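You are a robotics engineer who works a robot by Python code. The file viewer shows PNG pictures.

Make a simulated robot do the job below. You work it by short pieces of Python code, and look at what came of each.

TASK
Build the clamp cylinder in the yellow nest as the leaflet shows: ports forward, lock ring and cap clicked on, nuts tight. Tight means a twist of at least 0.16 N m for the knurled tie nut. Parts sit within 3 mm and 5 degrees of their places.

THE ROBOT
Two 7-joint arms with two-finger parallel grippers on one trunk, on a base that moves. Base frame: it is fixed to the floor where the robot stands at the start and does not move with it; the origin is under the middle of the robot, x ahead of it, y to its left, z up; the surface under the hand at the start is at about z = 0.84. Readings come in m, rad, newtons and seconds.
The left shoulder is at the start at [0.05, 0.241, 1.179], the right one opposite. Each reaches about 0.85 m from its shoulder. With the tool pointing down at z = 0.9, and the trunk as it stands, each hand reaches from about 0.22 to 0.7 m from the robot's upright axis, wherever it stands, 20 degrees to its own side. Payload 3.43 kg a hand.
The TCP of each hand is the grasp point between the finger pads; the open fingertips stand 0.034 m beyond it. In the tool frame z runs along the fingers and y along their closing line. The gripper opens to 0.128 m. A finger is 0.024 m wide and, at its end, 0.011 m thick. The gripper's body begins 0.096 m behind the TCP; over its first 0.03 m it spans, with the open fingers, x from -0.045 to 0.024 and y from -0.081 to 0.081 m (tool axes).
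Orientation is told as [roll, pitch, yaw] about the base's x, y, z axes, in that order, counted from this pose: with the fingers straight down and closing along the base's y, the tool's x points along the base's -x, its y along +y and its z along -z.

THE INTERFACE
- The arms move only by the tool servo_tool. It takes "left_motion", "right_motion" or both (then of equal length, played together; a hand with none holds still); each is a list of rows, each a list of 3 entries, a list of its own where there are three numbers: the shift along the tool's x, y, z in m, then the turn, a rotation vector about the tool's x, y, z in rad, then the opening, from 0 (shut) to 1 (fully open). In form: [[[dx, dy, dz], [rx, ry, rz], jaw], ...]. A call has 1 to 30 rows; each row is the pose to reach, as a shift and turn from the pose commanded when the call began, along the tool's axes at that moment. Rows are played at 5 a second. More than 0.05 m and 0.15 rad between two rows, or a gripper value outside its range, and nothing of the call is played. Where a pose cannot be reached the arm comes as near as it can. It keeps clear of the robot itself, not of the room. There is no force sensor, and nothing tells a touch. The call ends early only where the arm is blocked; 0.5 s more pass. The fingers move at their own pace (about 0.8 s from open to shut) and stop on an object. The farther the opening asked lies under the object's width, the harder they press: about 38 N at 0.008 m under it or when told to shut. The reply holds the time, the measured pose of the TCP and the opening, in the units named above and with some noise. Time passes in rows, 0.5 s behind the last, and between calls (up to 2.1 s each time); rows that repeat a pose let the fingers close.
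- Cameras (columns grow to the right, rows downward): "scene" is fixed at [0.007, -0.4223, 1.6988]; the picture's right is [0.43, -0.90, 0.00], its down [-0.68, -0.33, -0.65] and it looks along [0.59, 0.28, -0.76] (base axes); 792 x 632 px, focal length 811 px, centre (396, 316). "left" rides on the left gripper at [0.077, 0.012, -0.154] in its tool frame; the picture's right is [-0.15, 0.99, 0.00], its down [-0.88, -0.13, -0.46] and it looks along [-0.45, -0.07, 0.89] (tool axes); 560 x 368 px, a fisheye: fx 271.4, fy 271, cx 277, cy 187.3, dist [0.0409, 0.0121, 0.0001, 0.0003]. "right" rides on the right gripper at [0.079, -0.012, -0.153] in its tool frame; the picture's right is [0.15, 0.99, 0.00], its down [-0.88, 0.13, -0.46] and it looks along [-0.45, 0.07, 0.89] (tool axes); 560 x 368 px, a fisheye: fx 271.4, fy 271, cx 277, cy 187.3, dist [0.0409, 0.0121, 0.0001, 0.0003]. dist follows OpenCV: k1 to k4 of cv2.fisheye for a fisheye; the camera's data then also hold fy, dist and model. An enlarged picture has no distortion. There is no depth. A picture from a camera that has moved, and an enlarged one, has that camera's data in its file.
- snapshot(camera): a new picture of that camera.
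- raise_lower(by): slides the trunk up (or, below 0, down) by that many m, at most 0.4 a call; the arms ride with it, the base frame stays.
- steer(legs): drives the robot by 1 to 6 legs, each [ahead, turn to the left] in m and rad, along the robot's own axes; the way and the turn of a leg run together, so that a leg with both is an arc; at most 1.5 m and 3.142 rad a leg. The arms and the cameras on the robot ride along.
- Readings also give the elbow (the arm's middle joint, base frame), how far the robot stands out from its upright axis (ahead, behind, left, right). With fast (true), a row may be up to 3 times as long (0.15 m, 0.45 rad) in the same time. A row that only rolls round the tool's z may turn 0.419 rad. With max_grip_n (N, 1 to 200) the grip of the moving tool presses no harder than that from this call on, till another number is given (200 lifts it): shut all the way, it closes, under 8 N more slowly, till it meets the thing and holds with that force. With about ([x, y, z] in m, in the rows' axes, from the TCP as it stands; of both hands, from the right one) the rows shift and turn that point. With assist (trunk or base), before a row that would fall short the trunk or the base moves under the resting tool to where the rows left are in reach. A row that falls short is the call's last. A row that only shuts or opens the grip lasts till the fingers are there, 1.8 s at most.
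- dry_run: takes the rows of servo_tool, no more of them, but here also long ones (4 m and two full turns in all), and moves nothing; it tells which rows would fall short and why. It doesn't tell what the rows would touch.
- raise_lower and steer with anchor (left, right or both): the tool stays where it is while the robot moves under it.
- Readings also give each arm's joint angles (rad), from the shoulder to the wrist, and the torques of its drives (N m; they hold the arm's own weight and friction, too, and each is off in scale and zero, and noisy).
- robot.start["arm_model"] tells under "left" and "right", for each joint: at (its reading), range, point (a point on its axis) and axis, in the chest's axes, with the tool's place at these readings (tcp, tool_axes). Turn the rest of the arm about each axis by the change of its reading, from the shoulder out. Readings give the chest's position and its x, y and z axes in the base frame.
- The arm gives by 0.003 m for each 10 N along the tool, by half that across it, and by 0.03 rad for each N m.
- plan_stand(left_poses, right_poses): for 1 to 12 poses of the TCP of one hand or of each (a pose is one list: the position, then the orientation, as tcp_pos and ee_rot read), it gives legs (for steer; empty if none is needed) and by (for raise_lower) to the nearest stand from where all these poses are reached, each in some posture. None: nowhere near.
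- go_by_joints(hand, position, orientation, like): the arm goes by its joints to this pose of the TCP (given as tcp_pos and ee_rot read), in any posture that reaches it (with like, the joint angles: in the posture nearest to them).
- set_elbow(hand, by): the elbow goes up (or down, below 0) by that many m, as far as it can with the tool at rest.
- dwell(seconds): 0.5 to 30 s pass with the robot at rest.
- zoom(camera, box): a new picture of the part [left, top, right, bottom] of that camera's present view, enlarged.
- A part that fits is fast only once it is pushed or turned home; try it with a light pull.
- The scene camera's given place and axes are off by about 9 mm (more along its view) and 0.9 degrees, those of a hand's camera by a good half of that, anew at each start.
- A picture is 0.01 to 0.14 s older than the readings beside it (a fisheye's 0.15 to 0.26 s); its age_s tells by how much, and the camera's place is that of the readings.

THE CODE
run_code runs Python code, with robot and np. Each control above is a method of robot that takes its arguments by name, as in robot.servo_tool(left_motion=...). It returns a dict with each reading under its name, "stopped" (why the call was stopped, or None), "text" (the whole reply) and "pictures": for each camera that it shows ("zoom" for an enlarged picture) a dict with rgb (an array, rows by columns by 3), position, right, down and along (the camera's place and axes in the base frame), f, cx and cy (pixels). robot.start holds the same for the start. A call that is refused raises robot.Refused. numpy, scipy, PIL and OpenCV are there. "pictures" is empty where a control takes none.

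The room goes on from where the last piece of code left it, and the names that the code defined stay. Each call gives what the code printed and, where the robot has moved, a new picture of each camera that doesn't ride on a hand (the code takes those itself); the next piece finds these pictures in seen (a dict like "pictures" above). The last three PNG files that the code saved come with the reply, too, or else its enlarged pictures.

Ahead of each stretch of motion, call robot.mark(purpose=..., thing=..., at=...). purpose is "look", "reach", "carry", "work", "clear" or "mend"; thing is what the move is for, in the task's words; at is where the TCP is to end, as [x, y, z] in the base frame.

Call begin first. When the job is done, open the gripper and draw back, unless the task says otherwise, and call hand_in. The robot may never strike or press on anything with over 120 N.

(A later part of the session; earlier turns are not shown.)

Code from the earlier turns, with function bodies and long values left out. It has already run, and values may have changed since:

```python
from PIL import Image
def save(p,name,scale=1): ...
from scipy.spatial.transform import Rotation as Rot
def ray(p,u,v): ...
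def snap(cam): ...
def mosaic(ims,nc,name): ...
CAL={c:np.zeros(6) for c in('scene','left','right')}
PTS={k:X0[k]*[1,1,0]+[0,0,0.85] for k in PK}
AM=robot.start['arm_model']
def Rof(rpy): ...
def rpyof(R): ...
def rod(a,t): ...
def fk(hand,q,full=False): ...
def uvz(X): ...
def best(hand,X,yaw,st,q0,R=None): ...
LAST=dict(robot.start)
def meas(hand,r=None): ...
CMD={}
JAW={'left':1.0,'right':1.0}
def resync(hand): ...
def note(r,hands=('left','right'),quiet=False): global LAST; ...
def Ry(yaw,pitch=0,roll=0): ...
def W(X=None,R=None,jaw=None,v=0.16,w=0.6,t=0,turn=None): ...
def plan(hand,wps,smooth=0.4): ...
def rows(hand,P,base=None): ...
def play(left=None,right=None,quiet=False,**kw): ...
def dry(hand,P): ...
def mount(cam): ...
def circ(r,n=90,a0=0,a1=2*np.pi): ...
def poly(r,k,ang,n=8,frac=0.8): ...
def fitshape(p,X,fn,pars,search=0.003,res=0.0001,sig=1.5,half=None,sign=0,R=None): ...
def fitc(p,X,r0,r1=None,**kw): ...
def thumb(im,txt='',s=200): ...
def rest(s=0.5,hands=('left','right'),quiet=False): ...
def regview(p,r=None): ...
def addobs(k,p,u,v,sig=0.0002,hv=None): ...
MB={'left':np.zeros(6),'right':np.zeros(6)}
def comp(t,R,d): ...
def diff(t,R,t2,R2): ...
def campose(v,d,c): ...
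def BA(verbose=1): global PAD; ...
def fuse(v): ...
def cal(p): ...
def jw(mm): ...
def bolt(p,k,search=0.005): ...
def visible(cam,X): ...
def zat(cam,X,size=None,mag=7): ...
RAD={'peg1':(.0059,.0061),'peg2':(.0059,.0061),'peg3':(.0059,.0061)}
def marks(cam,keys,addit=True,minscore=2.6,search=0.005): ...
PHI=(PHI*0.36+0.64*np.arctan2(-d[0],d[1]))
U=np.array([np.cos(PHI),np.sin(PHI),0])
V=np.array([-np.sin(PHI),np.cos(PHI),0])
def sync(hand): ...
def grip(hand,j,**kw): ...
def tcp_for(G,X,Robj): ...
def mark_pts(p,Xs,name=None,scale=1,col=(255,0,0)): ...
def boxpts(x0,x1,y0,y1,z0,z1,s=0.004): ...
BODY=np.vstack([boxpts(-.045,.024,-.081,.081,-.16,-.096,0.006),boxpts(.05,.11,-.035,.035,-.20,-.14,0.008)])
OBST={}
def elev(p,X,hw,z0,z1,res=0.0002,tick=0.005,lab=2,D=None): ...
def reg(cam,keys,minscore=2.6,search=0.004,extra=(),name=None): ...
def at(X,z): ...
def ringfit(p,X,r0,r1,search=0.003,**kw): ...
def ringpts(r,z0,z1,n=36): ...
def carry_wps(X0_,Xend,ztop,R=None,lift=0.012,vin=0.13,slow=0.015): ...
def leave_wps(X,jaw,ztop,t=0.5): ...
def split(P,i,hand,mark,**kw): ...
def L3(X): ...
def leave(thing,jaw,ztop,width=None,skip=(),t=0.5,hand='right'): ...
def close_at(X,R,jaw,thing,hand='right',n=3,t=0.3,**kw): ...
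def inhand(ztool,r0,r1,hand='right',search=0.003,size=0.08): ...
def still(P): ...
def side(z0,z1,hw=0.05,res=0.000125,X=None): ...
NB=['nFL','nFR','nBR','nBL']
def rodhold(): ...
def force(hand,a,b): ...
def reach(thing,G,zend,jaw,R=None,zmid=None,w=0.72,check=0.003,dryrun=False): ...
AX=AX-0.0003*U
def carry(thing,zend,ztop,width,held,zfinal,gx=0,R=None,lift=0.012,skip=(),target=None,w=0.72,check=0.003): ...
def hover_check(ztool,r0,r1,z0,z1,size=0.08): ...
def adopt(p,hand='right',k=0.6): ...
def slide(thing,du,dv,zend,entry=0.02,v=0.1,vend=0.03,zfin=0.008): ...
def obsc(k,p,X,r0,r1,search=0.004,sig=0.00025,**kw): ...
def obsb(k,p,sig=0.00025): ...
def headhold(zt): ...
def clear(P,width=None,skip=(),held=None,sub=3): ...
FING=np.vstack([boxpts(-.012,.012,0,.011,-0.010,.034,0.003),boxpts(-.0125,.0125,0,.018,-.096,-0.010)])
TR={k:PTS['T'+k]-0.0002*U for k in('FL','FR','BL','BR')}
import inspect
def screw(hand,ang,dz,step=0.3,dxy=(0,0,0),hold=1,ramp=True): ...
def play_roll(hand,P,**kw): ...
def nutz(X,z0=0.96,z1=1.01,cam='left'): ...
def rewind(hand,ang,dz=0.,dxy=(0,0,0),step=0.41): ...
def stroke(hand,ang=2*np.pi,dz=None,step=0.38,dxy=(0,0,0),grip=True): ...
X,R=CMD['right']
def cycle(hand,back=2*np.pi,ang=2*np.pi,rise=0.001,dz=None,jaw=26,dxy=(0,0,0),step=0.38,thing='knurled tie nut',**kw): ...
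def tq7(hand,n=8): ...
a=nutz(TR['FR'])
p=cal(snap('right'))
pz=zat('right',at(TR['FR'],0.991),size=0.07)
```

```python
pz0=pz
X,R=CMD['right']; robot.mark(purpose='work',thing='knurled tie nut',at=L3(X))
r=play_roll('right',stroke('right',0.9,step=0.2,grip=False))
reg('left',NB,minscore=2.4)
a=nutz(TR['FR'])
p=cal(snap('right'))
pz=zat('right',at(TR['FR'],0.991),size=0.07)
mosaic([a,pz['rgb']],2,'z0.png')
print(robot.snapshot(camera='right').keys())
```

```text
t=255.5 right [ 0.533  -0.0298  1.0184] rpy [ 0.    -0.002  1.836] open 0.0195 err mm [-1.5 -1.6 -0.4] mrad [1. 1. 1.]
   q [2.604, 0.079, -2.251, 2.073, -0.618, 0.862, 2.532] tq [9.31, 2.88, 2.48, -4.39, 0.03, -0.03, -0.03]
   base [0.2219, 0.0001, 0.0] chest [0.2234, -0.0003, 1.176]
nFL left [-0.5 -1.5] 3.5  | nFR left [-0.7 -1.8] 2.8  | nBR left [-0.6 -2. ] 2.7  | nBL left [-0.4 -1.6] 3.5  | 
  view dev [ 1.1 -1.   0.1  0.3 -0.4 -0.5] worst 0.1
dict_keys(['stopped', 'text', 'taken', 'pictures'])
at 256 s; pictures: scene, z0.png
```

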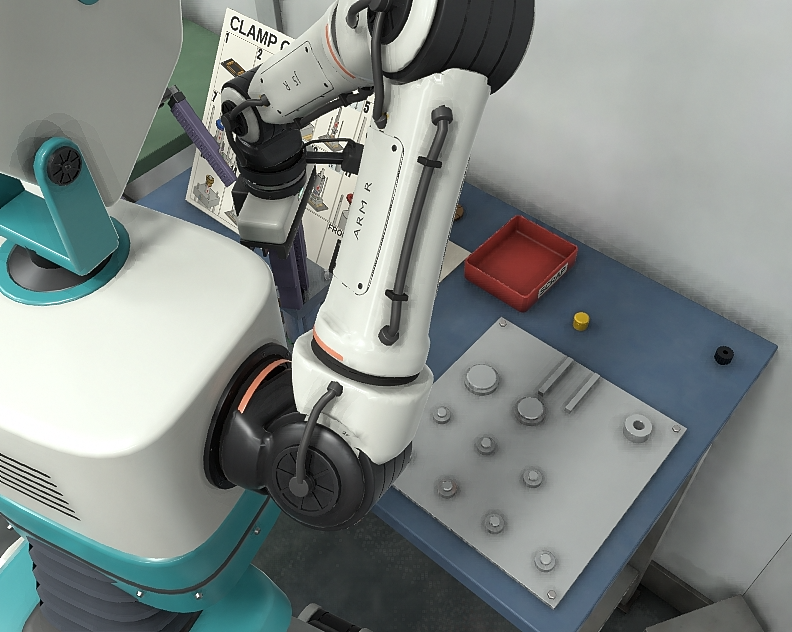

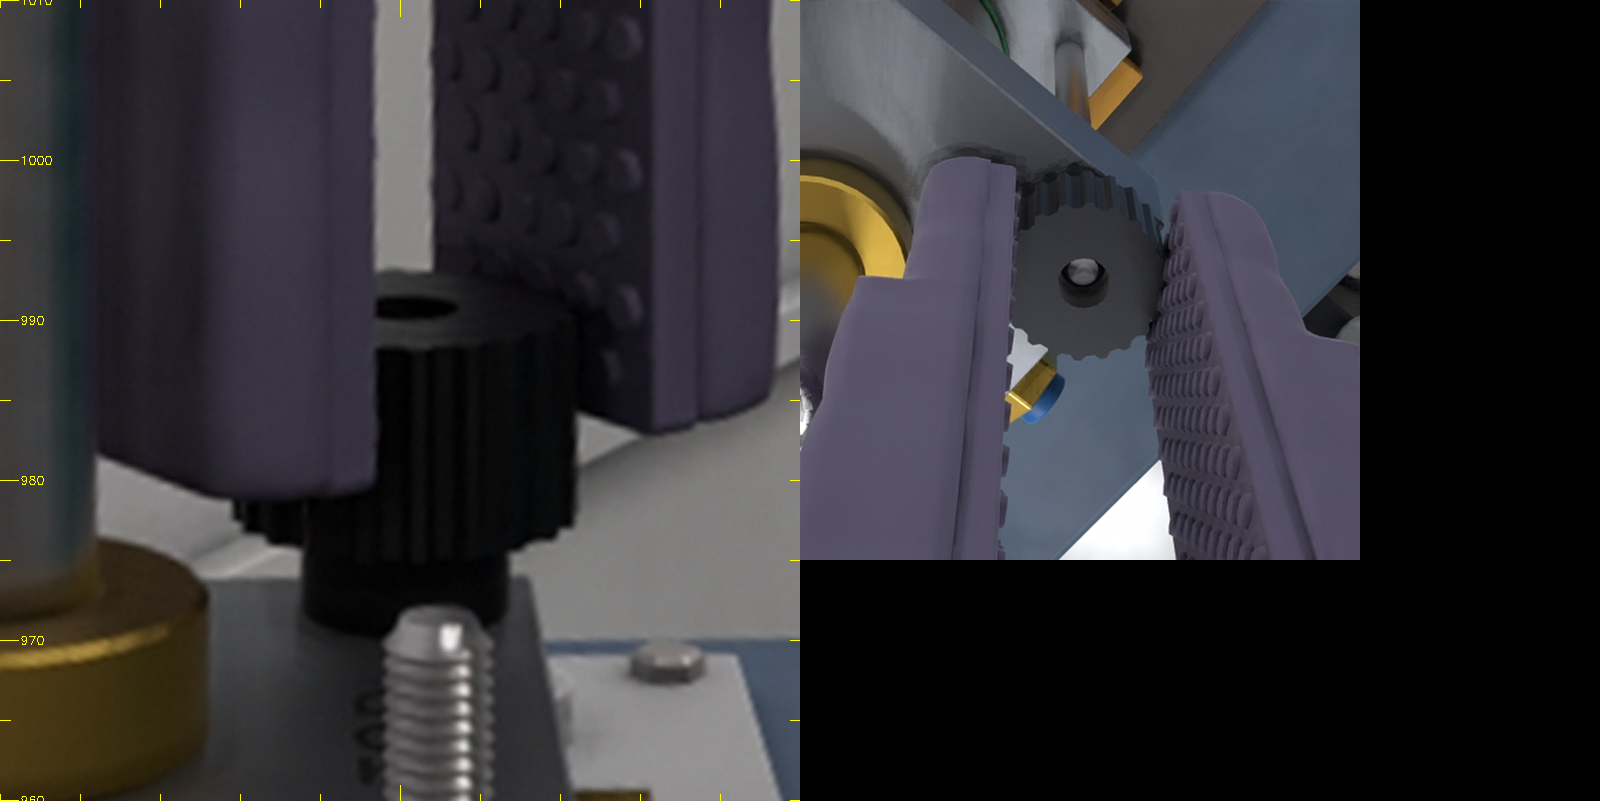

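```python
print(LAST["right joints allow a turn about the tool's z of"])
X,R=CMD['right']; robot.mark(purpose='work',thing='knurled tie nut',at=L3(X))
r=play_roll('right',stroke('right',0.95,step=0.2,grip=False))
print(LAST["right joints allow a turn about the tool's z of"])
reg('left',NB,minscore=2.4)
a=nutz(TR['FR'])
p=cal(snap('right'))
pz=zat('right',at(TR['FR'],0.991),size=0.07)
mosaic([a,pz['rgb']],2,'z0.png')
```

```text
[1.047, -5.934]
t=257.1 right [ 0.533  -0.0297  1.0183] rpy [ 0.005 -0.002  0.889] open 0.0196 err mm [-1.5 -1.5 -0.4] mrad [4. 3. 4.]
   q [2.847, -0.169, -2.461, 2.072, -0.082, 0.737, 3.009] tq [7.87, 4.9, 0.28, -5.52, 0.05, -0.29, 0.02]
   base [0.2218, 0.0, 0.0] chest [0.2232, -0.0004, 1.1764]
[0.175, -6.283]
nFL left [-0.6 -1.9] 3.4  | nFR left [-0.7 -2.1] 2.8  | nBR left [-0.7 -2.2] 2.6  | nBL left [-0.5 -1.9] 3.6  | 
  view dev [ 1.2 -1.  -0.   0.4 -0.3 -0.5] worst 0.14
at 257 s; pictures: scene, z0.png
```

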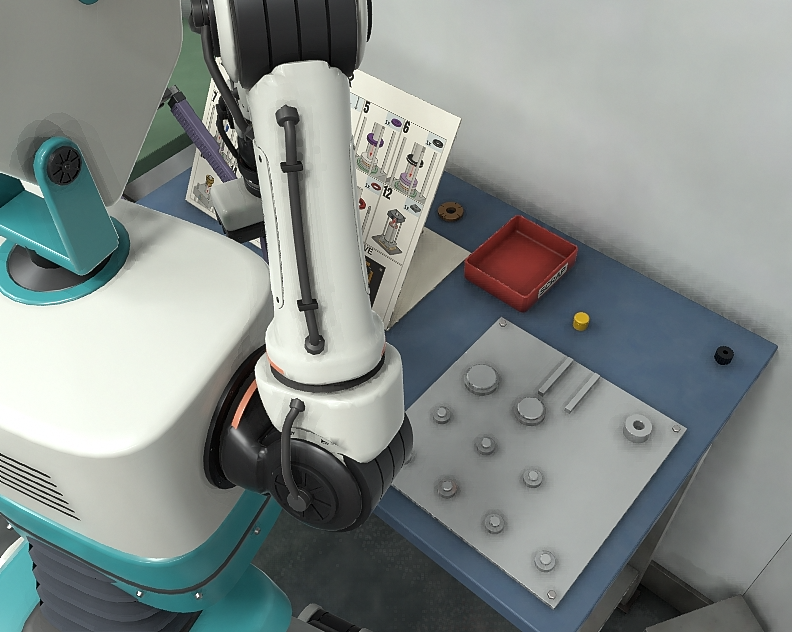

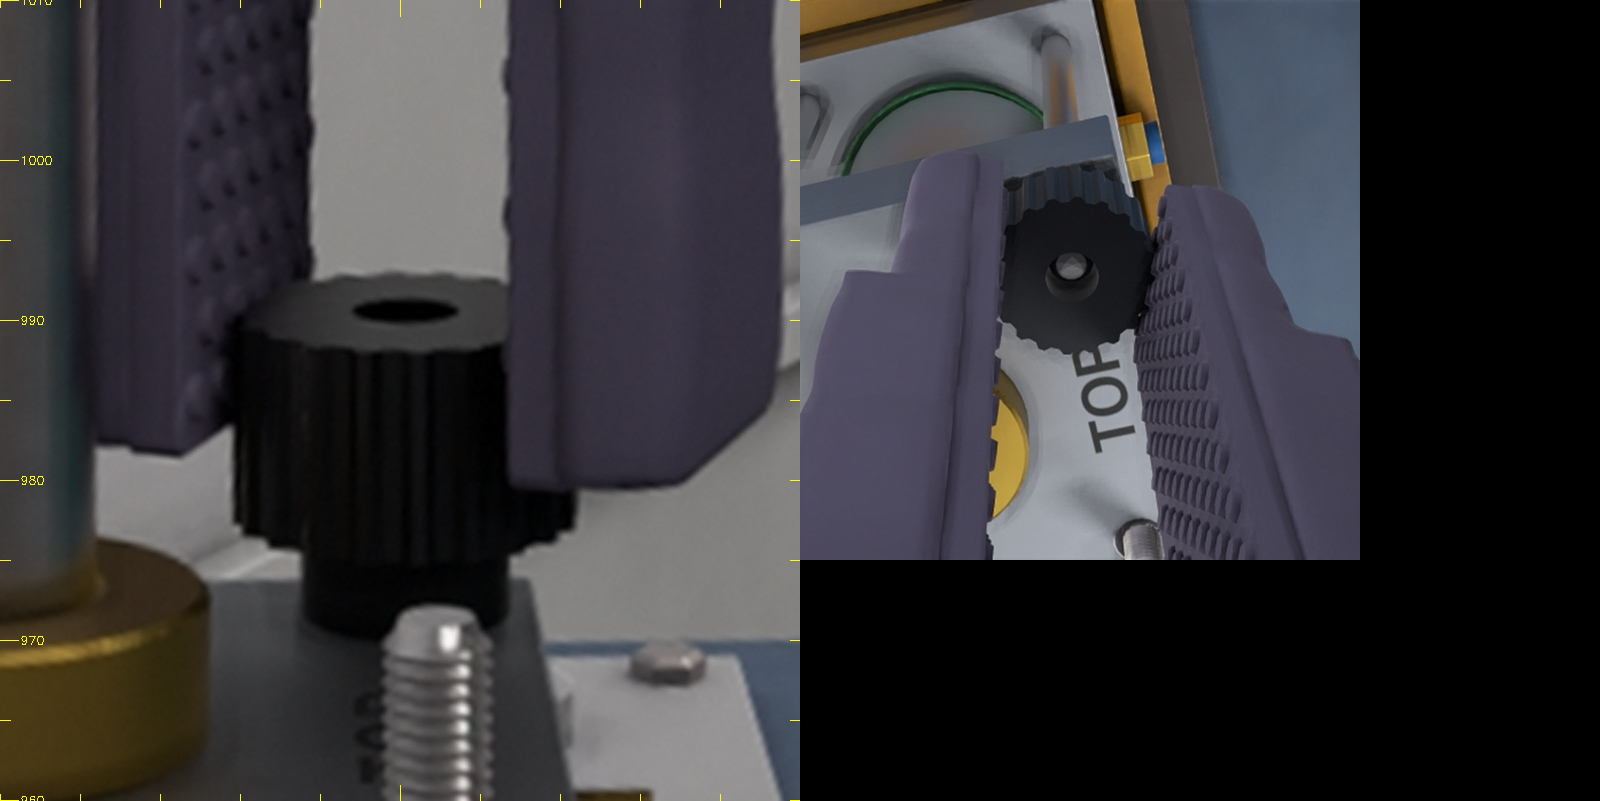

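```python
r=cycle('right',back=6.5,ang=0.8,step=0.2,rise=0.0003,dxy=(0.0002,0.0002,0))
reg('left',NB,minscore=2.4)
a=nutz(TR['FR'])
p=cal(snap('right'))
pz=zat('right',at(TR['FR'],0.991),size=0.07)
mosaic([a,pz['rgb']],2,'z0.png')
```

```text
t=262.2 right [ 0.5333 -0.0295  1.0189] rpy [-0.001  0.003  1.11 ] open 0.02 err mm [-1.4 -1.5 -0.1] mrad [-4.  1.  8.]
   q [1.843, 0.346, -1.559, 2.07, -1.295, 1.541, -2.527] tq [11.73, 0.45, 5.46, -2.08, -0.04, -0.08, -0.04]
   base [0.2219, 0.0001, 0.0] chest [0.2234, -0.0008, 1.1767]
t=263.6 right [ 0.5335 -0.0298  1.0188] rpy [-0.001  0.002  0.302] open 0.02 err mm [-1.2 -1.8 -0. ] mrad [-2.  2.  0.]
   q [1.916, 0.346, -1.625, 2.07, -1.251, 1.473, -1.747] tq [11.94, 0.5, 5.22, -2.38, 0.1, -0.17, 0.01]
   base [0.2219, 0.0001, 0.0] chest [0.224, 0.0002, 1.1753]
nFL left [-0.6 -1.6] 3.4  | nFR left [-0.7 -1.8] 2.8  | nBR left [-0.7 -2. ] 2.9  | nBL left [-0.5 -1.6] 3.4  | 
  view dev [ 1.1 -0.9  0.1  0.2 -0.4 -0.5] worst 0.13
at 264 s; pictures: scene, z0.png
```

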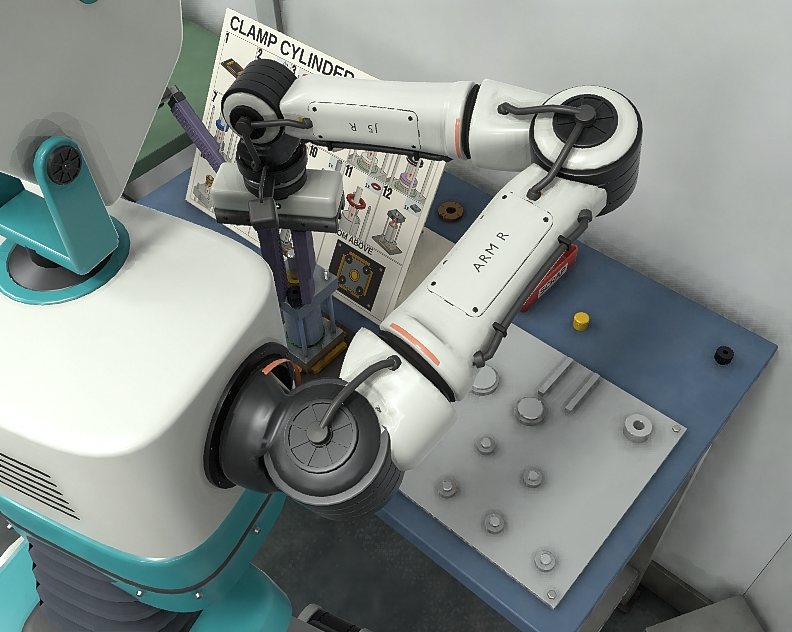

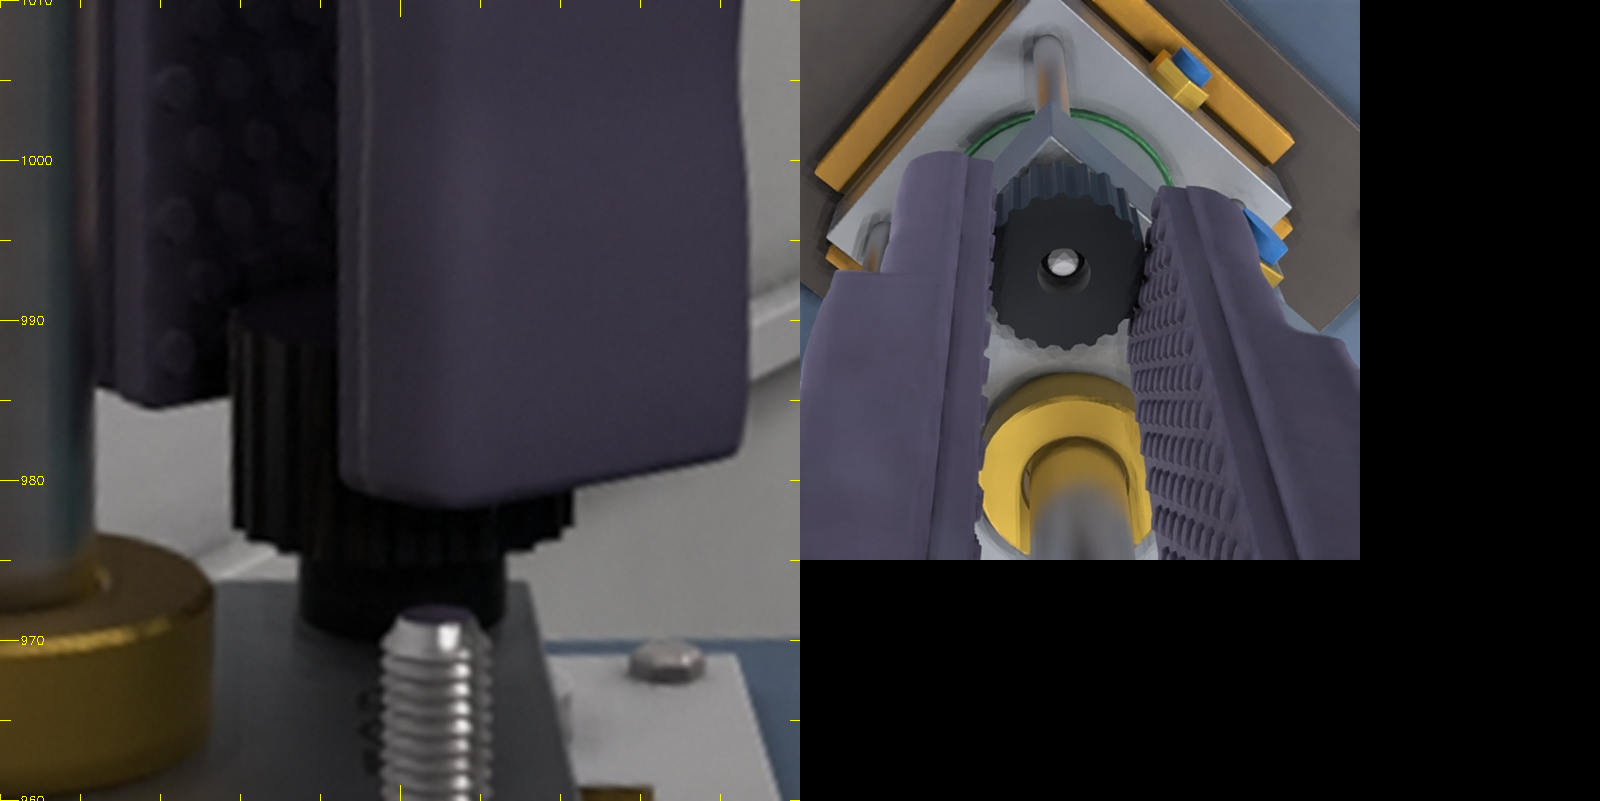

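```python
a=side(0.93,1.03,hw=0.06,res=0.000125)
save(cal(snap('right')),'r.png',2)
Image.fromarray(a).save('z0.png')
pz=zat('left',at(AX,0.93),size=0.2); save(pz,'z1.png',1.5)
```

```text
at 264 s; pictures: r.png, z0.png, z1.png
```

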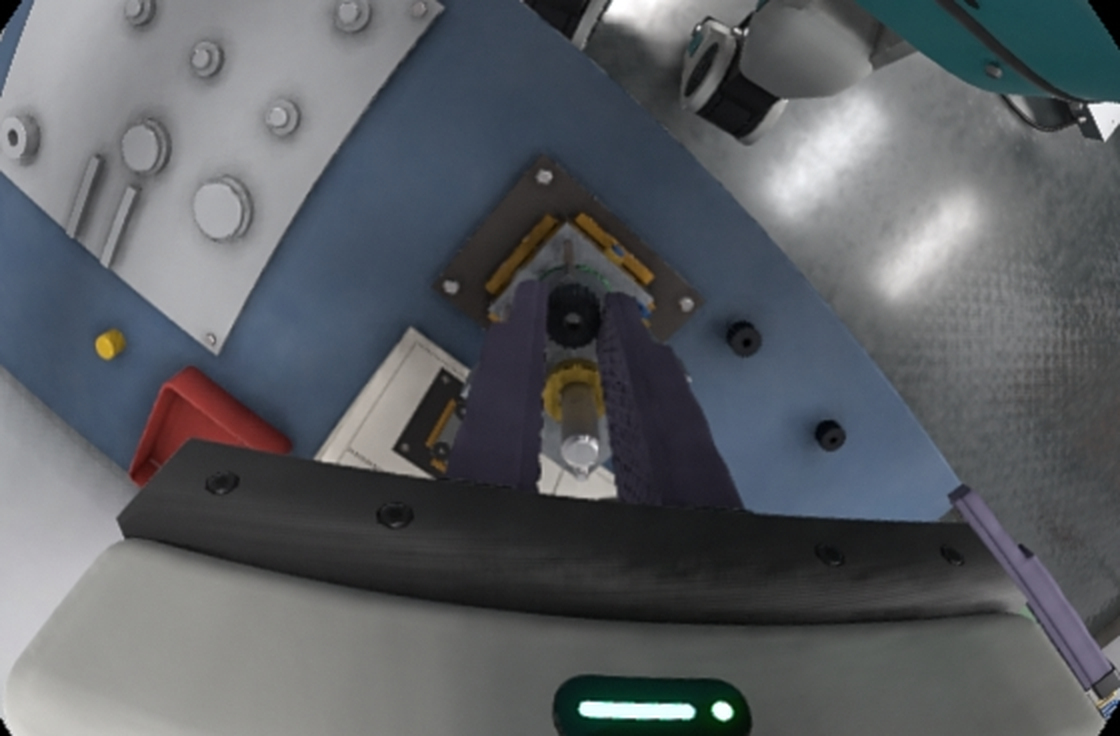

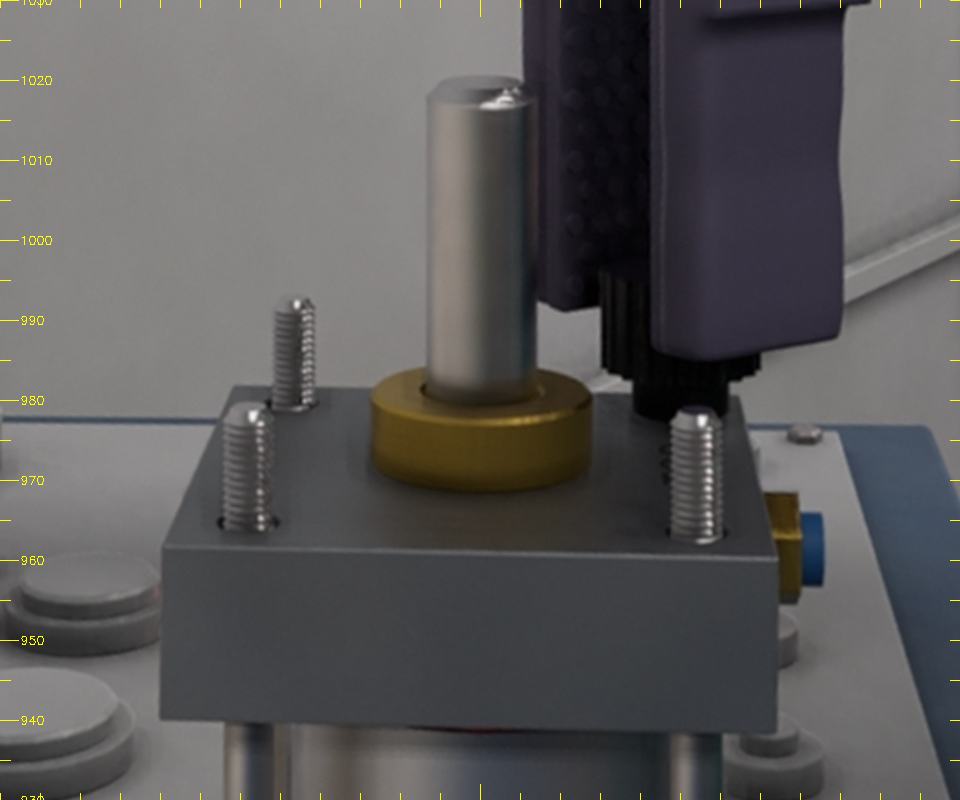

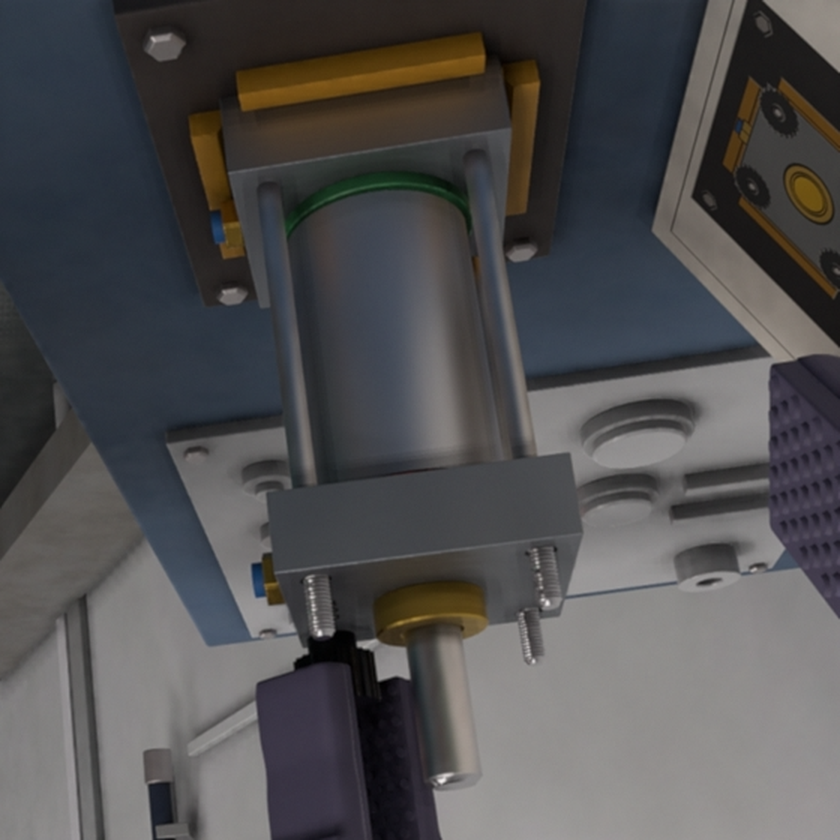

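```python
X,R=CMD['right']; robot.mark(purpose='mend',thing='knurled tie nut',at=L3(X))
r=play_roll('right',screw('right',-1.05,-0.0003,step=0.25))
reg('left',NB,minscore=2.4)
a2=side(0.93,1.03,hw=0.06,res=0.000125)
mosaic([a,a2],2,'z0.png')
```

```text
t=265.3 right [ 0.5332 -0.0295  1.019 ] rpy [0.    0.003 1.356] open 0.02 err mm [-1.5 -1.5 -0.1] mrad [-3.  1.  4.]
   q [1.815, 0.344, -1.529, 2.07, -1.309, 1.571, -2.768] tq [11.35, -0.09, 5.59, -2.08, -0.08, 0.07, -0.1]
   base [0.2219, 0.0001, 0.0] chest [0.2239, 0.0003, 1.1749]
nFL left [-0.6 -1.5] 3.3  | nFR left [-0.8 -1.8] 2.9  | nBR left [-0.7 -2. ] 2.8  | nBL left [-0.5 -1.6] 3.3  | 
  view dev [ 1.1 -0.9  0.1  0.  -0.3 -0.5] worst 0.13
at 265 s; pictures: scene, z0.png
```

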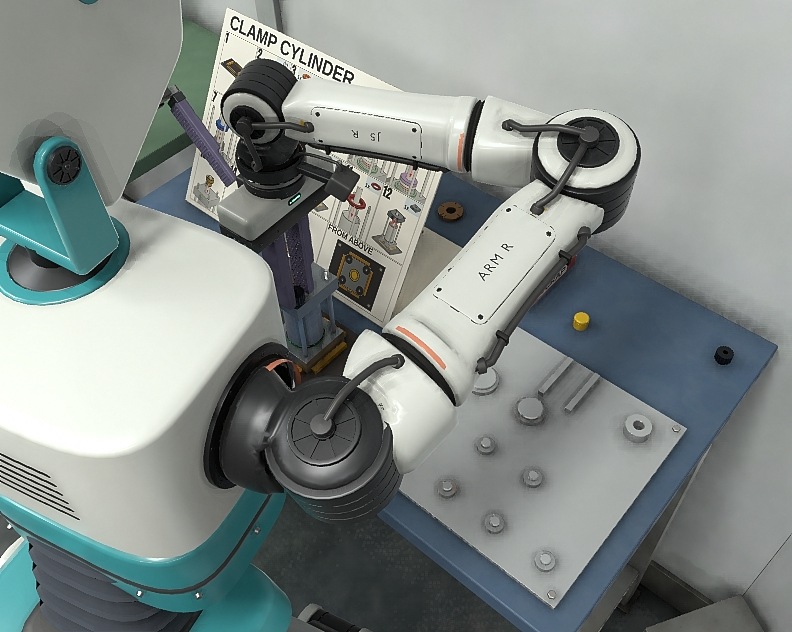

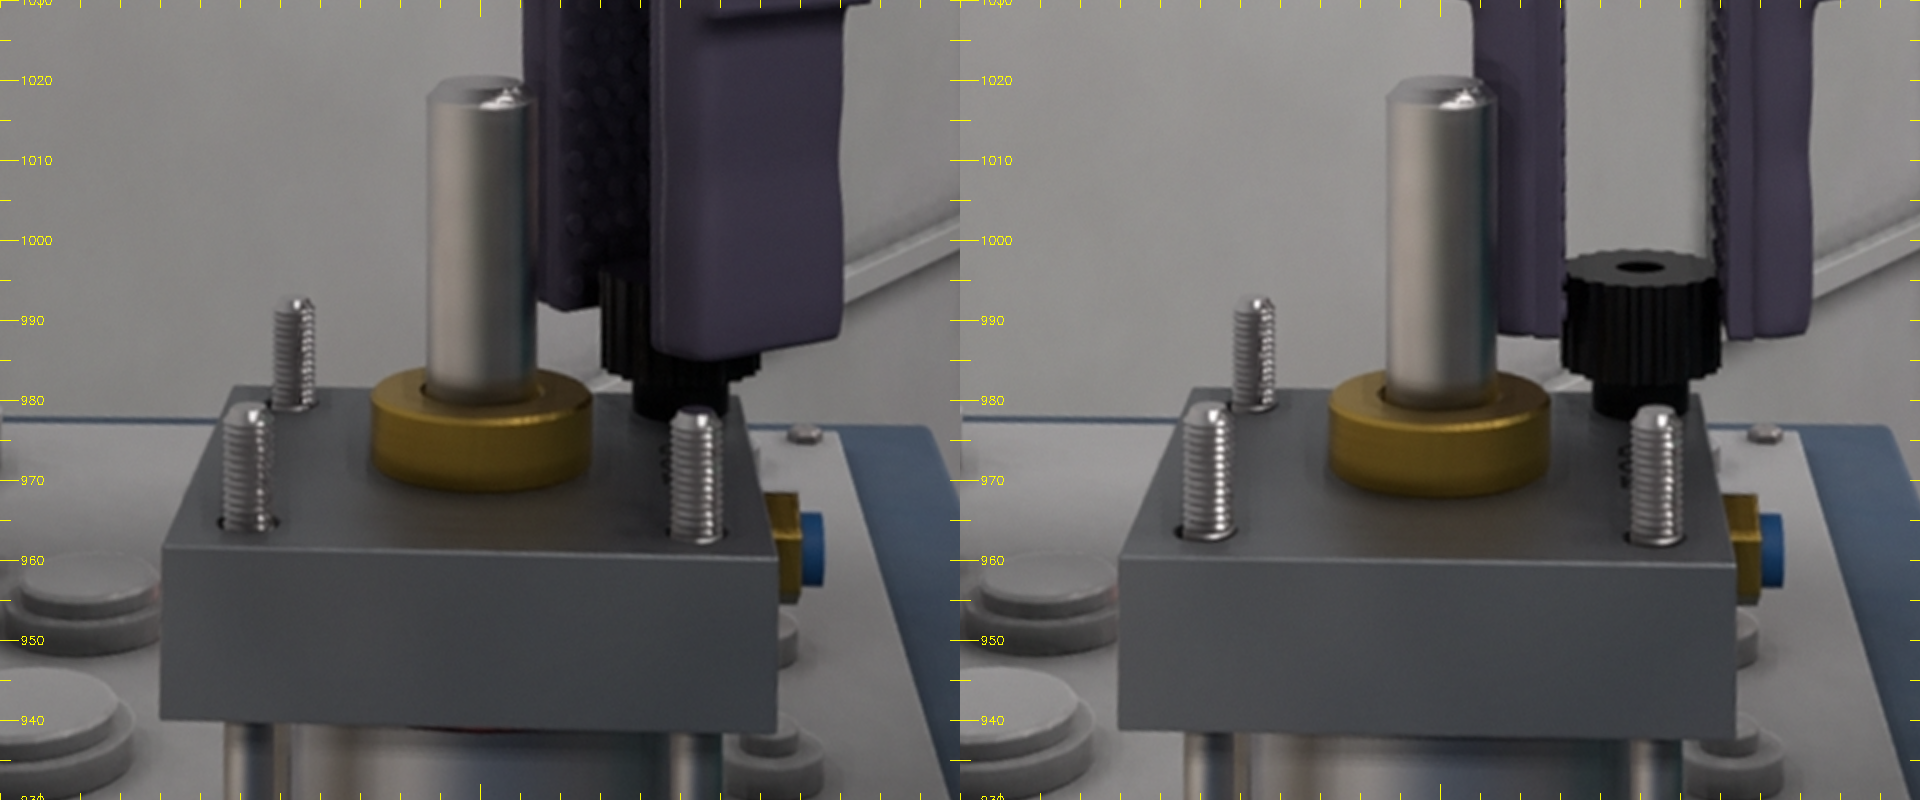

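```python
print({k:(np.round(PTS[k],4),np.round(uvz(PTS[k]),3),RAD.get(k)) for k in ['nutA','nutB','nutC','nutD','cap','tBR','tBL','tFR','tFL']})
ps=cal(snap('scene'))
def onz(p,u,v,z):
    d=ray(p,u,v); o=p['position']; return o+d*(z-o[2])/d[2]
for px in [(777,347),(600,255),(450,180),(640,545),(572,622)]:
    print(px,np.round(uvz(onz(ps,*px,0.84)),3))
pz=cal({**robot.zoom(camera='scene',box=[492,330,792,632])['pictures']['zoom'],'cam':'scene'}); save(pz,'z1.png')
save(cal(snap('left')),'l.png',2)
print(CAL, MB)
print(AM['left']['range'])
```

```text
{'nutA': (array([0.5747, 0.2158, 0.859 ]), array([0.497, 0.361, 0.859]), (0.0032, 0.0034)), 'nutB': (array([0.5406, 0.1055, 0.859 ]), array([0.493, 0.246, 0.859]), (0.0032, 0.0034)), 'nutC': (array([ 0.6704, -0.176 ,  0.859 ]), array([0.693, 0.009, 0.859]), (0.0032, 0.0034)), 'nutD': (array([ 0.7709, -0.5168,  0.859 ]), array([ 0.881, -0.293,  0.859]), (0.0032, 0.0034)), 'cap': (array([ 0.7538, -0.3313,  0.856 ]), array([ 0.815, -0.119,  0.856]), None), 'tBR': (array([ 0.6372, -0.4874,  0.8486]), array([ 0.744, -0.3  ,  0.849]), None), 'tBL': (array([ 0.7071, -0.2358,  0.8486]), array([ 0.744, -0.039,  0.849]), None), 'tFR': (array([ 0.3769, -0.4152,  0.8486]), array([ 0.474, -0.3  ,  0.849]), None), 'tFL': (array([ 0.446 , -0.1643,  0.8486]), array([ 0.474, -0.04 ,  0.849]), None)}
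(777, 347) [ 0.95  -0.339  0.84 ]
(600, 255) [ 0.948 -0.068  0.84 ]
(450, 180) [0.94  0.207 0.84 ]
(640, 545) [ 0.587 -0.342  0.84 ]
(572, 622) [ 0.466 -0.332  0.84 ]
{'scene': array([ 0.0031, -0.0037,  0.003 , -0.0068, -0.0149,  0.012 ]), 'left': array([-0.0031,  0.001 , -0.0028,  0.0016, -0.005 ,  0.0024]), 'right': array([-0.0053,  0.0078,  0.002 ,  0.0016, -0.0071, -0.0001])} {'left': array([-0.0005, -0.0005, -0.    , -0.0002, -0.0007,  0.0006]), 'right': array([ 0.0006,  0.0004, -0.0001, -0.0012,  0.0006,  0.0004])}
[[-1.15192, 2.96706], [-0.40143, 2.56563], [-2.56563, 2.56563], [0.03491, 2.51327], [-2.86234, 2.86234], [-2.00713, 2.00713], [-3.00197, 3.00197]]
at 265 s; pictures: z1.png, l.png
```

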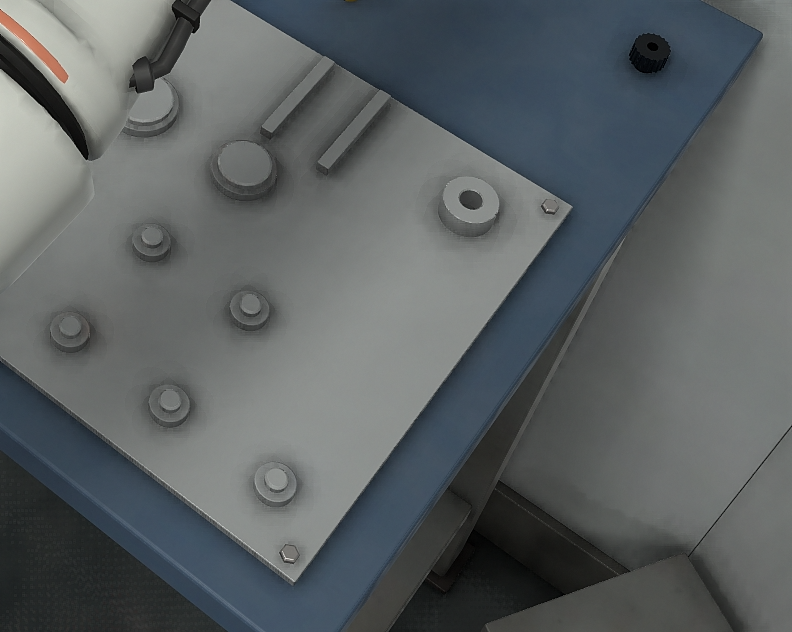

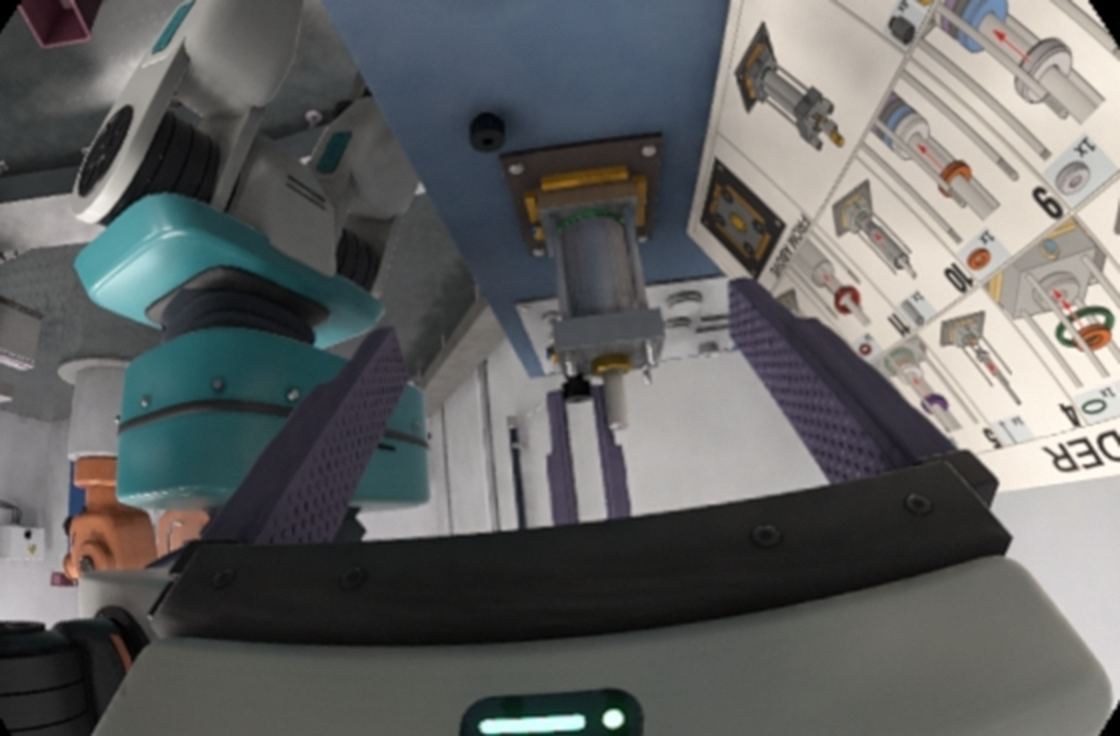

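```python
for px in [(478,527),(560,592)]: print('floor',np.round(onz(pz,*px,0.0),3),np.round(uvz(onz(pz,*px,0.0)),3))
o=pz['position']
for px in [(792,427),(693,555)]:
    d=ray(pz,*px)
    for uw in (1.0,1.05,1.1): 
        X=o+d*(uw-o@U)/(d@U); print(px,uw,np.round(uvz(X),3),np.round(X,3))
st=LAST['robot x, y, heading']
qR=np.array(LAST['right_joint angles']); qL=np.array(LAST['left_joint angles'])
for yaw in (PHI,PHI-0.3,PHI-0.6):
    s,q,e=best('right',at(PTS['nutD'],0.885),yaw,st,qR); x,r,P_,A_=fk('right',q,True)
    print('D',round(yaw,2),round(s,2),np.round(q,2),round(e,4),'elbow',np.round(P_[3]+[st[0],st[1],1.1783],3))
for nm,X in (('nutB',at(PTS['nutB'],0.885)),('nutA',at(PTS['nutA'],0.885)),('BL',at(TR['BL'],1.02)),('FL',at(TR['FL'],1.02))):
    q0=qL.copy()
    for yaw in (-1.84,-1.84-0.3):
        s,q,e=best('left',X,yaw,st,q0); x,r,P_,A_=fk('left',q,True)
        print(nm,round(yaw,2),round(s,2),np.round(q,2),round(e,4),'elbow',np.round(P_[3]+[st[0],st[1],1.1783],3))
```

```text
floor [ 0.846 -0.573  0.   ] [ 0.968 -0.327  0.   ]
floor [ 0.815 -0.663  0.   ] [ 0.962 -0.422  0.   ]
(792, 427) 1.0 [ 1.    -0.495  0.41 ] [ 0.832 -0.743  0.41 ]
(792, 427) 1.05 [ 1.05  -0.5    0.336] [ 0.879 -0.761  0.336]
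(792, 427) 1.1 [ 1.1   -0.505  0.263] [ 0.926 -0.78   0.263]
(693, 555) 1.0 [ 1.    -0.497  0.146] [ 0.832 -0.745  0.146]
(693, 555) 1.05 [ 1.05  -0.502  0.058] [ 0.879 -0.763  0.058]
(693, 555) 1.1 [ 1.1   -0.507 -0.031] [ 0.925 -0.782 -0.031]
D -0.27 0.59 [ 1.54  0.91 -1.75  0.84 -1.45  1.4  -2.95] 0.0001 elbow [ 0.477 -0.474  1.168]
D -0.57 0.6 [ 1.54  0.91 -1.76  0.84 -1.44  1.4  -2.65] 0.0001 elbow [ 0.477 -0.474  1.169]
D -0.87 0.6 [ 1.55  0.91 -1.78  0.84 -1.43  1.4  -2.35] 0.0001 elbow [ 0.477 -0.474  1.17 ]
nutB -1.84 0.29 [ 1.6   0.6  -1.81  2.22 -1.69  1.38  2.93] 0.0 elbow [0.539 0.4   1.18 ]
nutB -2.14 0.29 [ 2.    0.43 -2.23  2.22 -1.51  0.97  2.65] 0.0 elbow [0.539 0.355 1.288]
nutA -1.84 0.3 [ 1.72  0.96 -1.95  2.21 -1.66  1.31  2.55] 0.0 elbow [0.464 0.484 1.199]
nutA -2.14 0.3 [ 1.7   0.96 -1.93  2.21 -1.66  1.32  2.25] 0.0 elbow [0.464 0.485 1.196]
BL -1.84 0.62 [ 2.11  0.23 -1.89  1.81 -1.09  1.29  2.72] 0.0001 elbow [0.538 0.294 1.33 ]
BL -2.14 0.64 [ 2.08  0.24 -1.87  1.81 -1.11  1.31  2.44] 0.0 elbow [0.541 0.296 1.323]
FL -1.84 0.5 [ 2.27  0.24 -1.98  2.01 -0.99  1.15  2.8 ] 0.0 elbow [0.511 0.298 1.369]
FL -2.14 0.5 [ 2.    0.32 -1.72  2.01 -1.2   1.39  2.63] 0.0 elbow [0.546 0.319 1.302]
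at 265 s; pictures: none, as the robot has not moved
```

```python
X,R=CMD['right']; D=PTS['nutD']; RD=Ry(PHI-0.15)
d=at(D-X,0); n=d/np.linalg.norm(d)
def slerp(R0,R1,f): return R0@Rot.from_rotvec(f*Rot.from_matrix(R0.T@R1).as_rotvec()).as_matrix()
PR=still(plan('right',[W(jaw=jw(26),t=0.4),W(X+[0,0,0.012],v=0.06),W(at(X,1.068),v=0.16),W(at(X+0.15*d,1.075),slerp(R,RD,0.17),jw(36),v=0.22,w=0.72),W(at(D-0.02*n,0.98),RD,jw(42),v=0.23,w=0.72),W(at(D,0.935),v=0.14),W(at(D,0.915),v=0.05)]))
clear(PR,width=0.0215,skip=('tie-1-1',)); dry('right',PR)
XL,RL=CMD['left']; B=PTS['nutB']; RB_=Ry(-2.05)
PL=plan('left',[W(t=1.3),W(at(B+0.02*V,0.985),slerp(RL,RB_,0.85),jw(48),v=0.12,w=0.6),W(at(B,0.94),RB_,jw(42),v=0.1),W(at(B,0.915),v=0.05)]); PL=still(PL)
clear(PL); dry('left',PL)
def hull(X,R): return np.vstack([BODY,FING+[0,0.02,0],FING*[1,-1,1]-[0,0.02,0]])@R.T+X
from scipy.spatial.distance import cdist
def gap(PL,PR):
    n=max(len(PL),len(PR)); A=PL+[PL[-1]]*(n-len(PL)); Bq=PR+[PR[-1]]*(n-len(PR))
    g=[cdist(hull(a[0],a[1]),hull(b[0],b[1])).min() for a,b in zip(A,Bq)]; print('hand gap',np.round(min(g),3),int(np.argmin(g)),'rows',n); return min(g)
gap(PL,PR); print(len(PL),len(PR))
```

```text
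clearance mm: {'tie+1-1': (26.8, 2.3), 'rod': (6.0, 3.0), 'tube': (13.6, 0.0), 'collar': (4.4, 0.0)} rows 24
every row is in reach
clearance mm: {'tie-1+1': (25.0, 20.0), 'rod': (19.0, 18.3), 'tube': (28.2, 18.0)} rows 22
every row is in reach
hand gap 0.164 0 rows 24
22 24
at 265 s; pictures: scene
```

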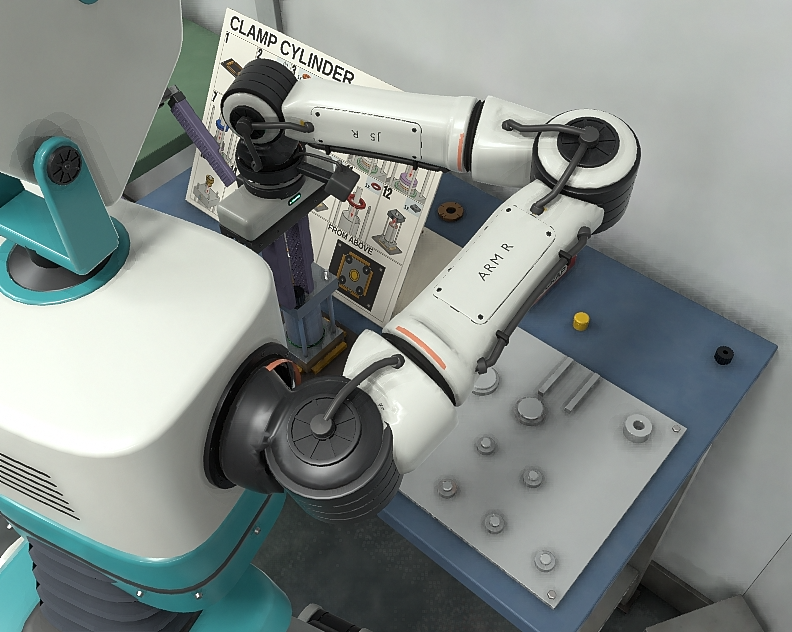

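```python
OBST['nutFR']=(TR['FR'][0],TR['FR'][1],0.011,0.9907)
X,R=CMD['right']
robot.mark(purpose='clear',thing='knurled tie nut',at=L3(at(X,1.068)))
play(right=plan('right',[W(jaw=jw(26),t=0.4),W(X+[0,0,0.012],v=0.06),W(at(X,1.068),v=0.16)]))
X,R=CMD['right']; d=at(D-X,0)
robot.mark(purpose='reach',thing='knurled tie nut',at=L3(at(D,0.915)))
PR=still(plan('right',[W(at(X+0.15*d,1.072),slerp(R,RD,0.17),jw(34),v=0.22,w=0.72),W(at(D-0.02*n,0.98),RD,jw(42),v=0.23,w=0.72),W(at(D,0.935),v=0.14),W(at(D,0.915),v=0.05)]))
assert clear(PR)>0.005
play(right=PR)
p=reg('right',['tBR','tBL','tFR'],minscore=2.6)
pz=zat('right',D,size=0.08)
Xn,r_,s,im=ringfit(pz,D,0.003,0.0036,search=0.005); print('nutD',Xn,r_,s,'tcp',p['tcp'][0],rpyof(p['tcp'][1]))
Xo,r2,s2,im2=ringfit(pz,Xn,0.0095,0.0112,search=0.002); print('outer',Xo,r2,s2)
mosaic([pz['rgb'],im,im2],3,'z0.png'); save(p,'r.png',1.5)
```

```text
t=267.3 right [ 0.5342 -0.028   1.0659] rpy [0.    0.    1.354] open 0.026 err mm [-0.5  0.  -2.1] mrad [  -0.    1. -417.]
   q [1.904, 0.344, -1.452, 2.012, -1.189, 1.639, -2.796] tq [11.84, -0.07, 5.18, -2.68, -0.01, -0.09, -0.04]
   base [0.2219, 0.0001, 0.0] chest [0.2238, -0.0007, 1.1745]
clearance mm: {'rod': (20.3, 0.0)} rows 20
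t=271.4 right [ 0.7714 -0.5167  0.9127] rpy [-0.001 -0.003 -0.411] open 0.0419 err mm [ 0.5  0.1 -2.3] mrad [  -2.   -3. -411.]
   q [1.58, 0.934, -1.702, 0.878, -1.487, 1.475, -2.787] tq [14.28, 0.15, 4.54, -0.75, 0.0, -0.12, 0.0]
   base [0.2219, 0.0001, 0.0] chest [0.2224, -0.0009, 1.1755]

  view dev [   0.1   -0.2   -0.1   -1.3    0.1 -412.1] worst None
nutD [ 0.7703 -0.5163  0.859 ] 0.0032999999999999995 3.215188603903926 tcp [ 0.7712 -0.5168  0.9128] [-0.001  -0.003   0.0011]
outer [ 0.7703 -0.5164  0.859 ] 0.010799999999999992 1.4683835920972832
at 271 s; pictures: scene, z0.png, r.png
```

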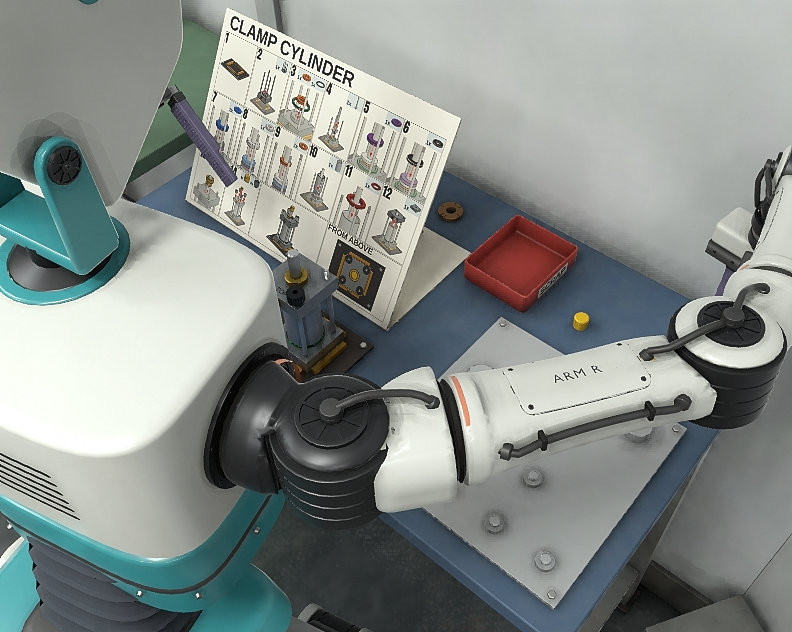

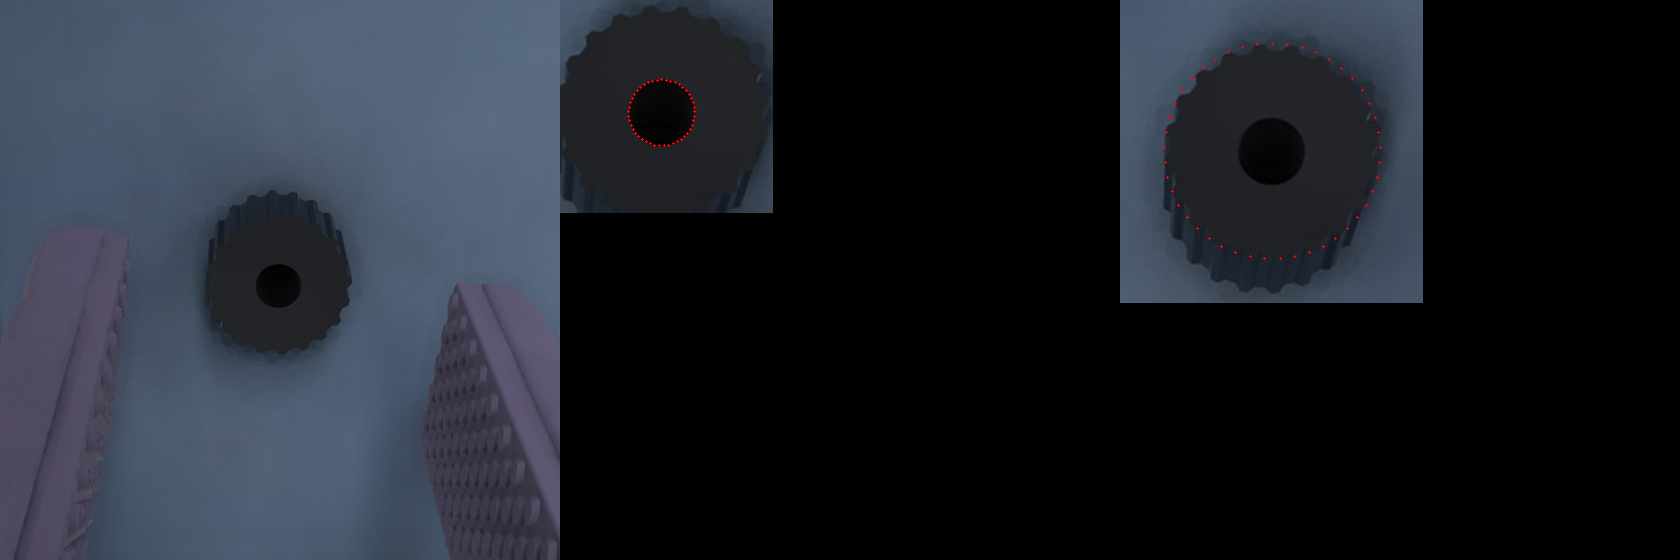

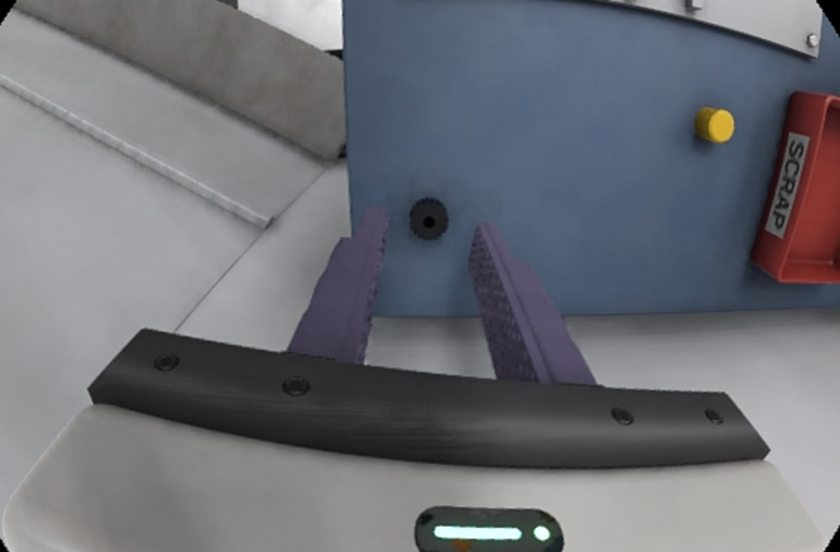

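```python
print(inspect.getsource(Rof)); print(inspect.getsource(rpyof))
RD=np.diag([-1.,1,-1])
import types,dis
mine={'D','B','d','n','o','st','q','s','e','x','r','P_','A_','a','a2','b0','b1','pz','ps','XL','RL','PL','PR','hull','gap','slerp','onz','screw','stroke','cycle','rewind','tq7','nutz','Xn','Xo','f','RB_','qR','qL','X','R','X1','A0','P','Xe','Re','g','im','im2','r2','s2','px','uw','yaw','nm','q0','RD'}
def gl(co):
    s={i.argval for i in dis.get_instructions(co) if i.opname=='LOAD_GLOBAL'}
    for c in co.co_consts:
        if isinstance(c,types.CodeType): s|=gl(c)
    return s
for k_,f_ in list(globals().items()):
    if isinstance(f_,types.FunctionType) and f_.__globals__ is globals():
        u_=gl(f_.__code__)&mine
        if u_: print(k_,u_)
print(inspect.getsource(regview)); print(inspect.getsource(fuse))
```

```text
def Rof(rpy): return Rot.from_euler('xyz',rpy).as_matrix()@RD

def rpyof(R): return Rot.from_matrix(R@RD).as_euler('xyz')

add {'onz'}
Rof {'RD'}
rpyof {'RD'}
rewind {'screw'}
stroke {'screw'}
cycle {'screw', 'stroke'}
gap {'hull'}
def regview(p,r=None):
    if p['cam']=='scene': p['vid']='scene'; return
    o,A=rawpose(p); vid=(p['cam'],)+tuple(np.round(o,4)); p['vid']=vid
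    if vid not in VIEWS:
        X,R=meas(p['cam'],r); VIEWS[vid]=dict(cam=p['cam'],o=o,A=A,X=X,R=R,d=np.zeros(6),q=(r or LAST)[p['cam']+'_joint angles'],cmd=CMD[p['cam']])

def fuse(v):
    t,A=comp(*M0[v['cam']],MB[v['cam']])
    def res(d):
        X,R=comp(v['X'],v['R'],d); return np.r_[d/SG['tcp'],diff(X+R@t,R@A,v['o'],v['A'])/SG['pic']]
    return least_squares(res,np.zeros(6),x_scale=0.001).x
at 271 s; pictures: none, as the robot has not moved
```

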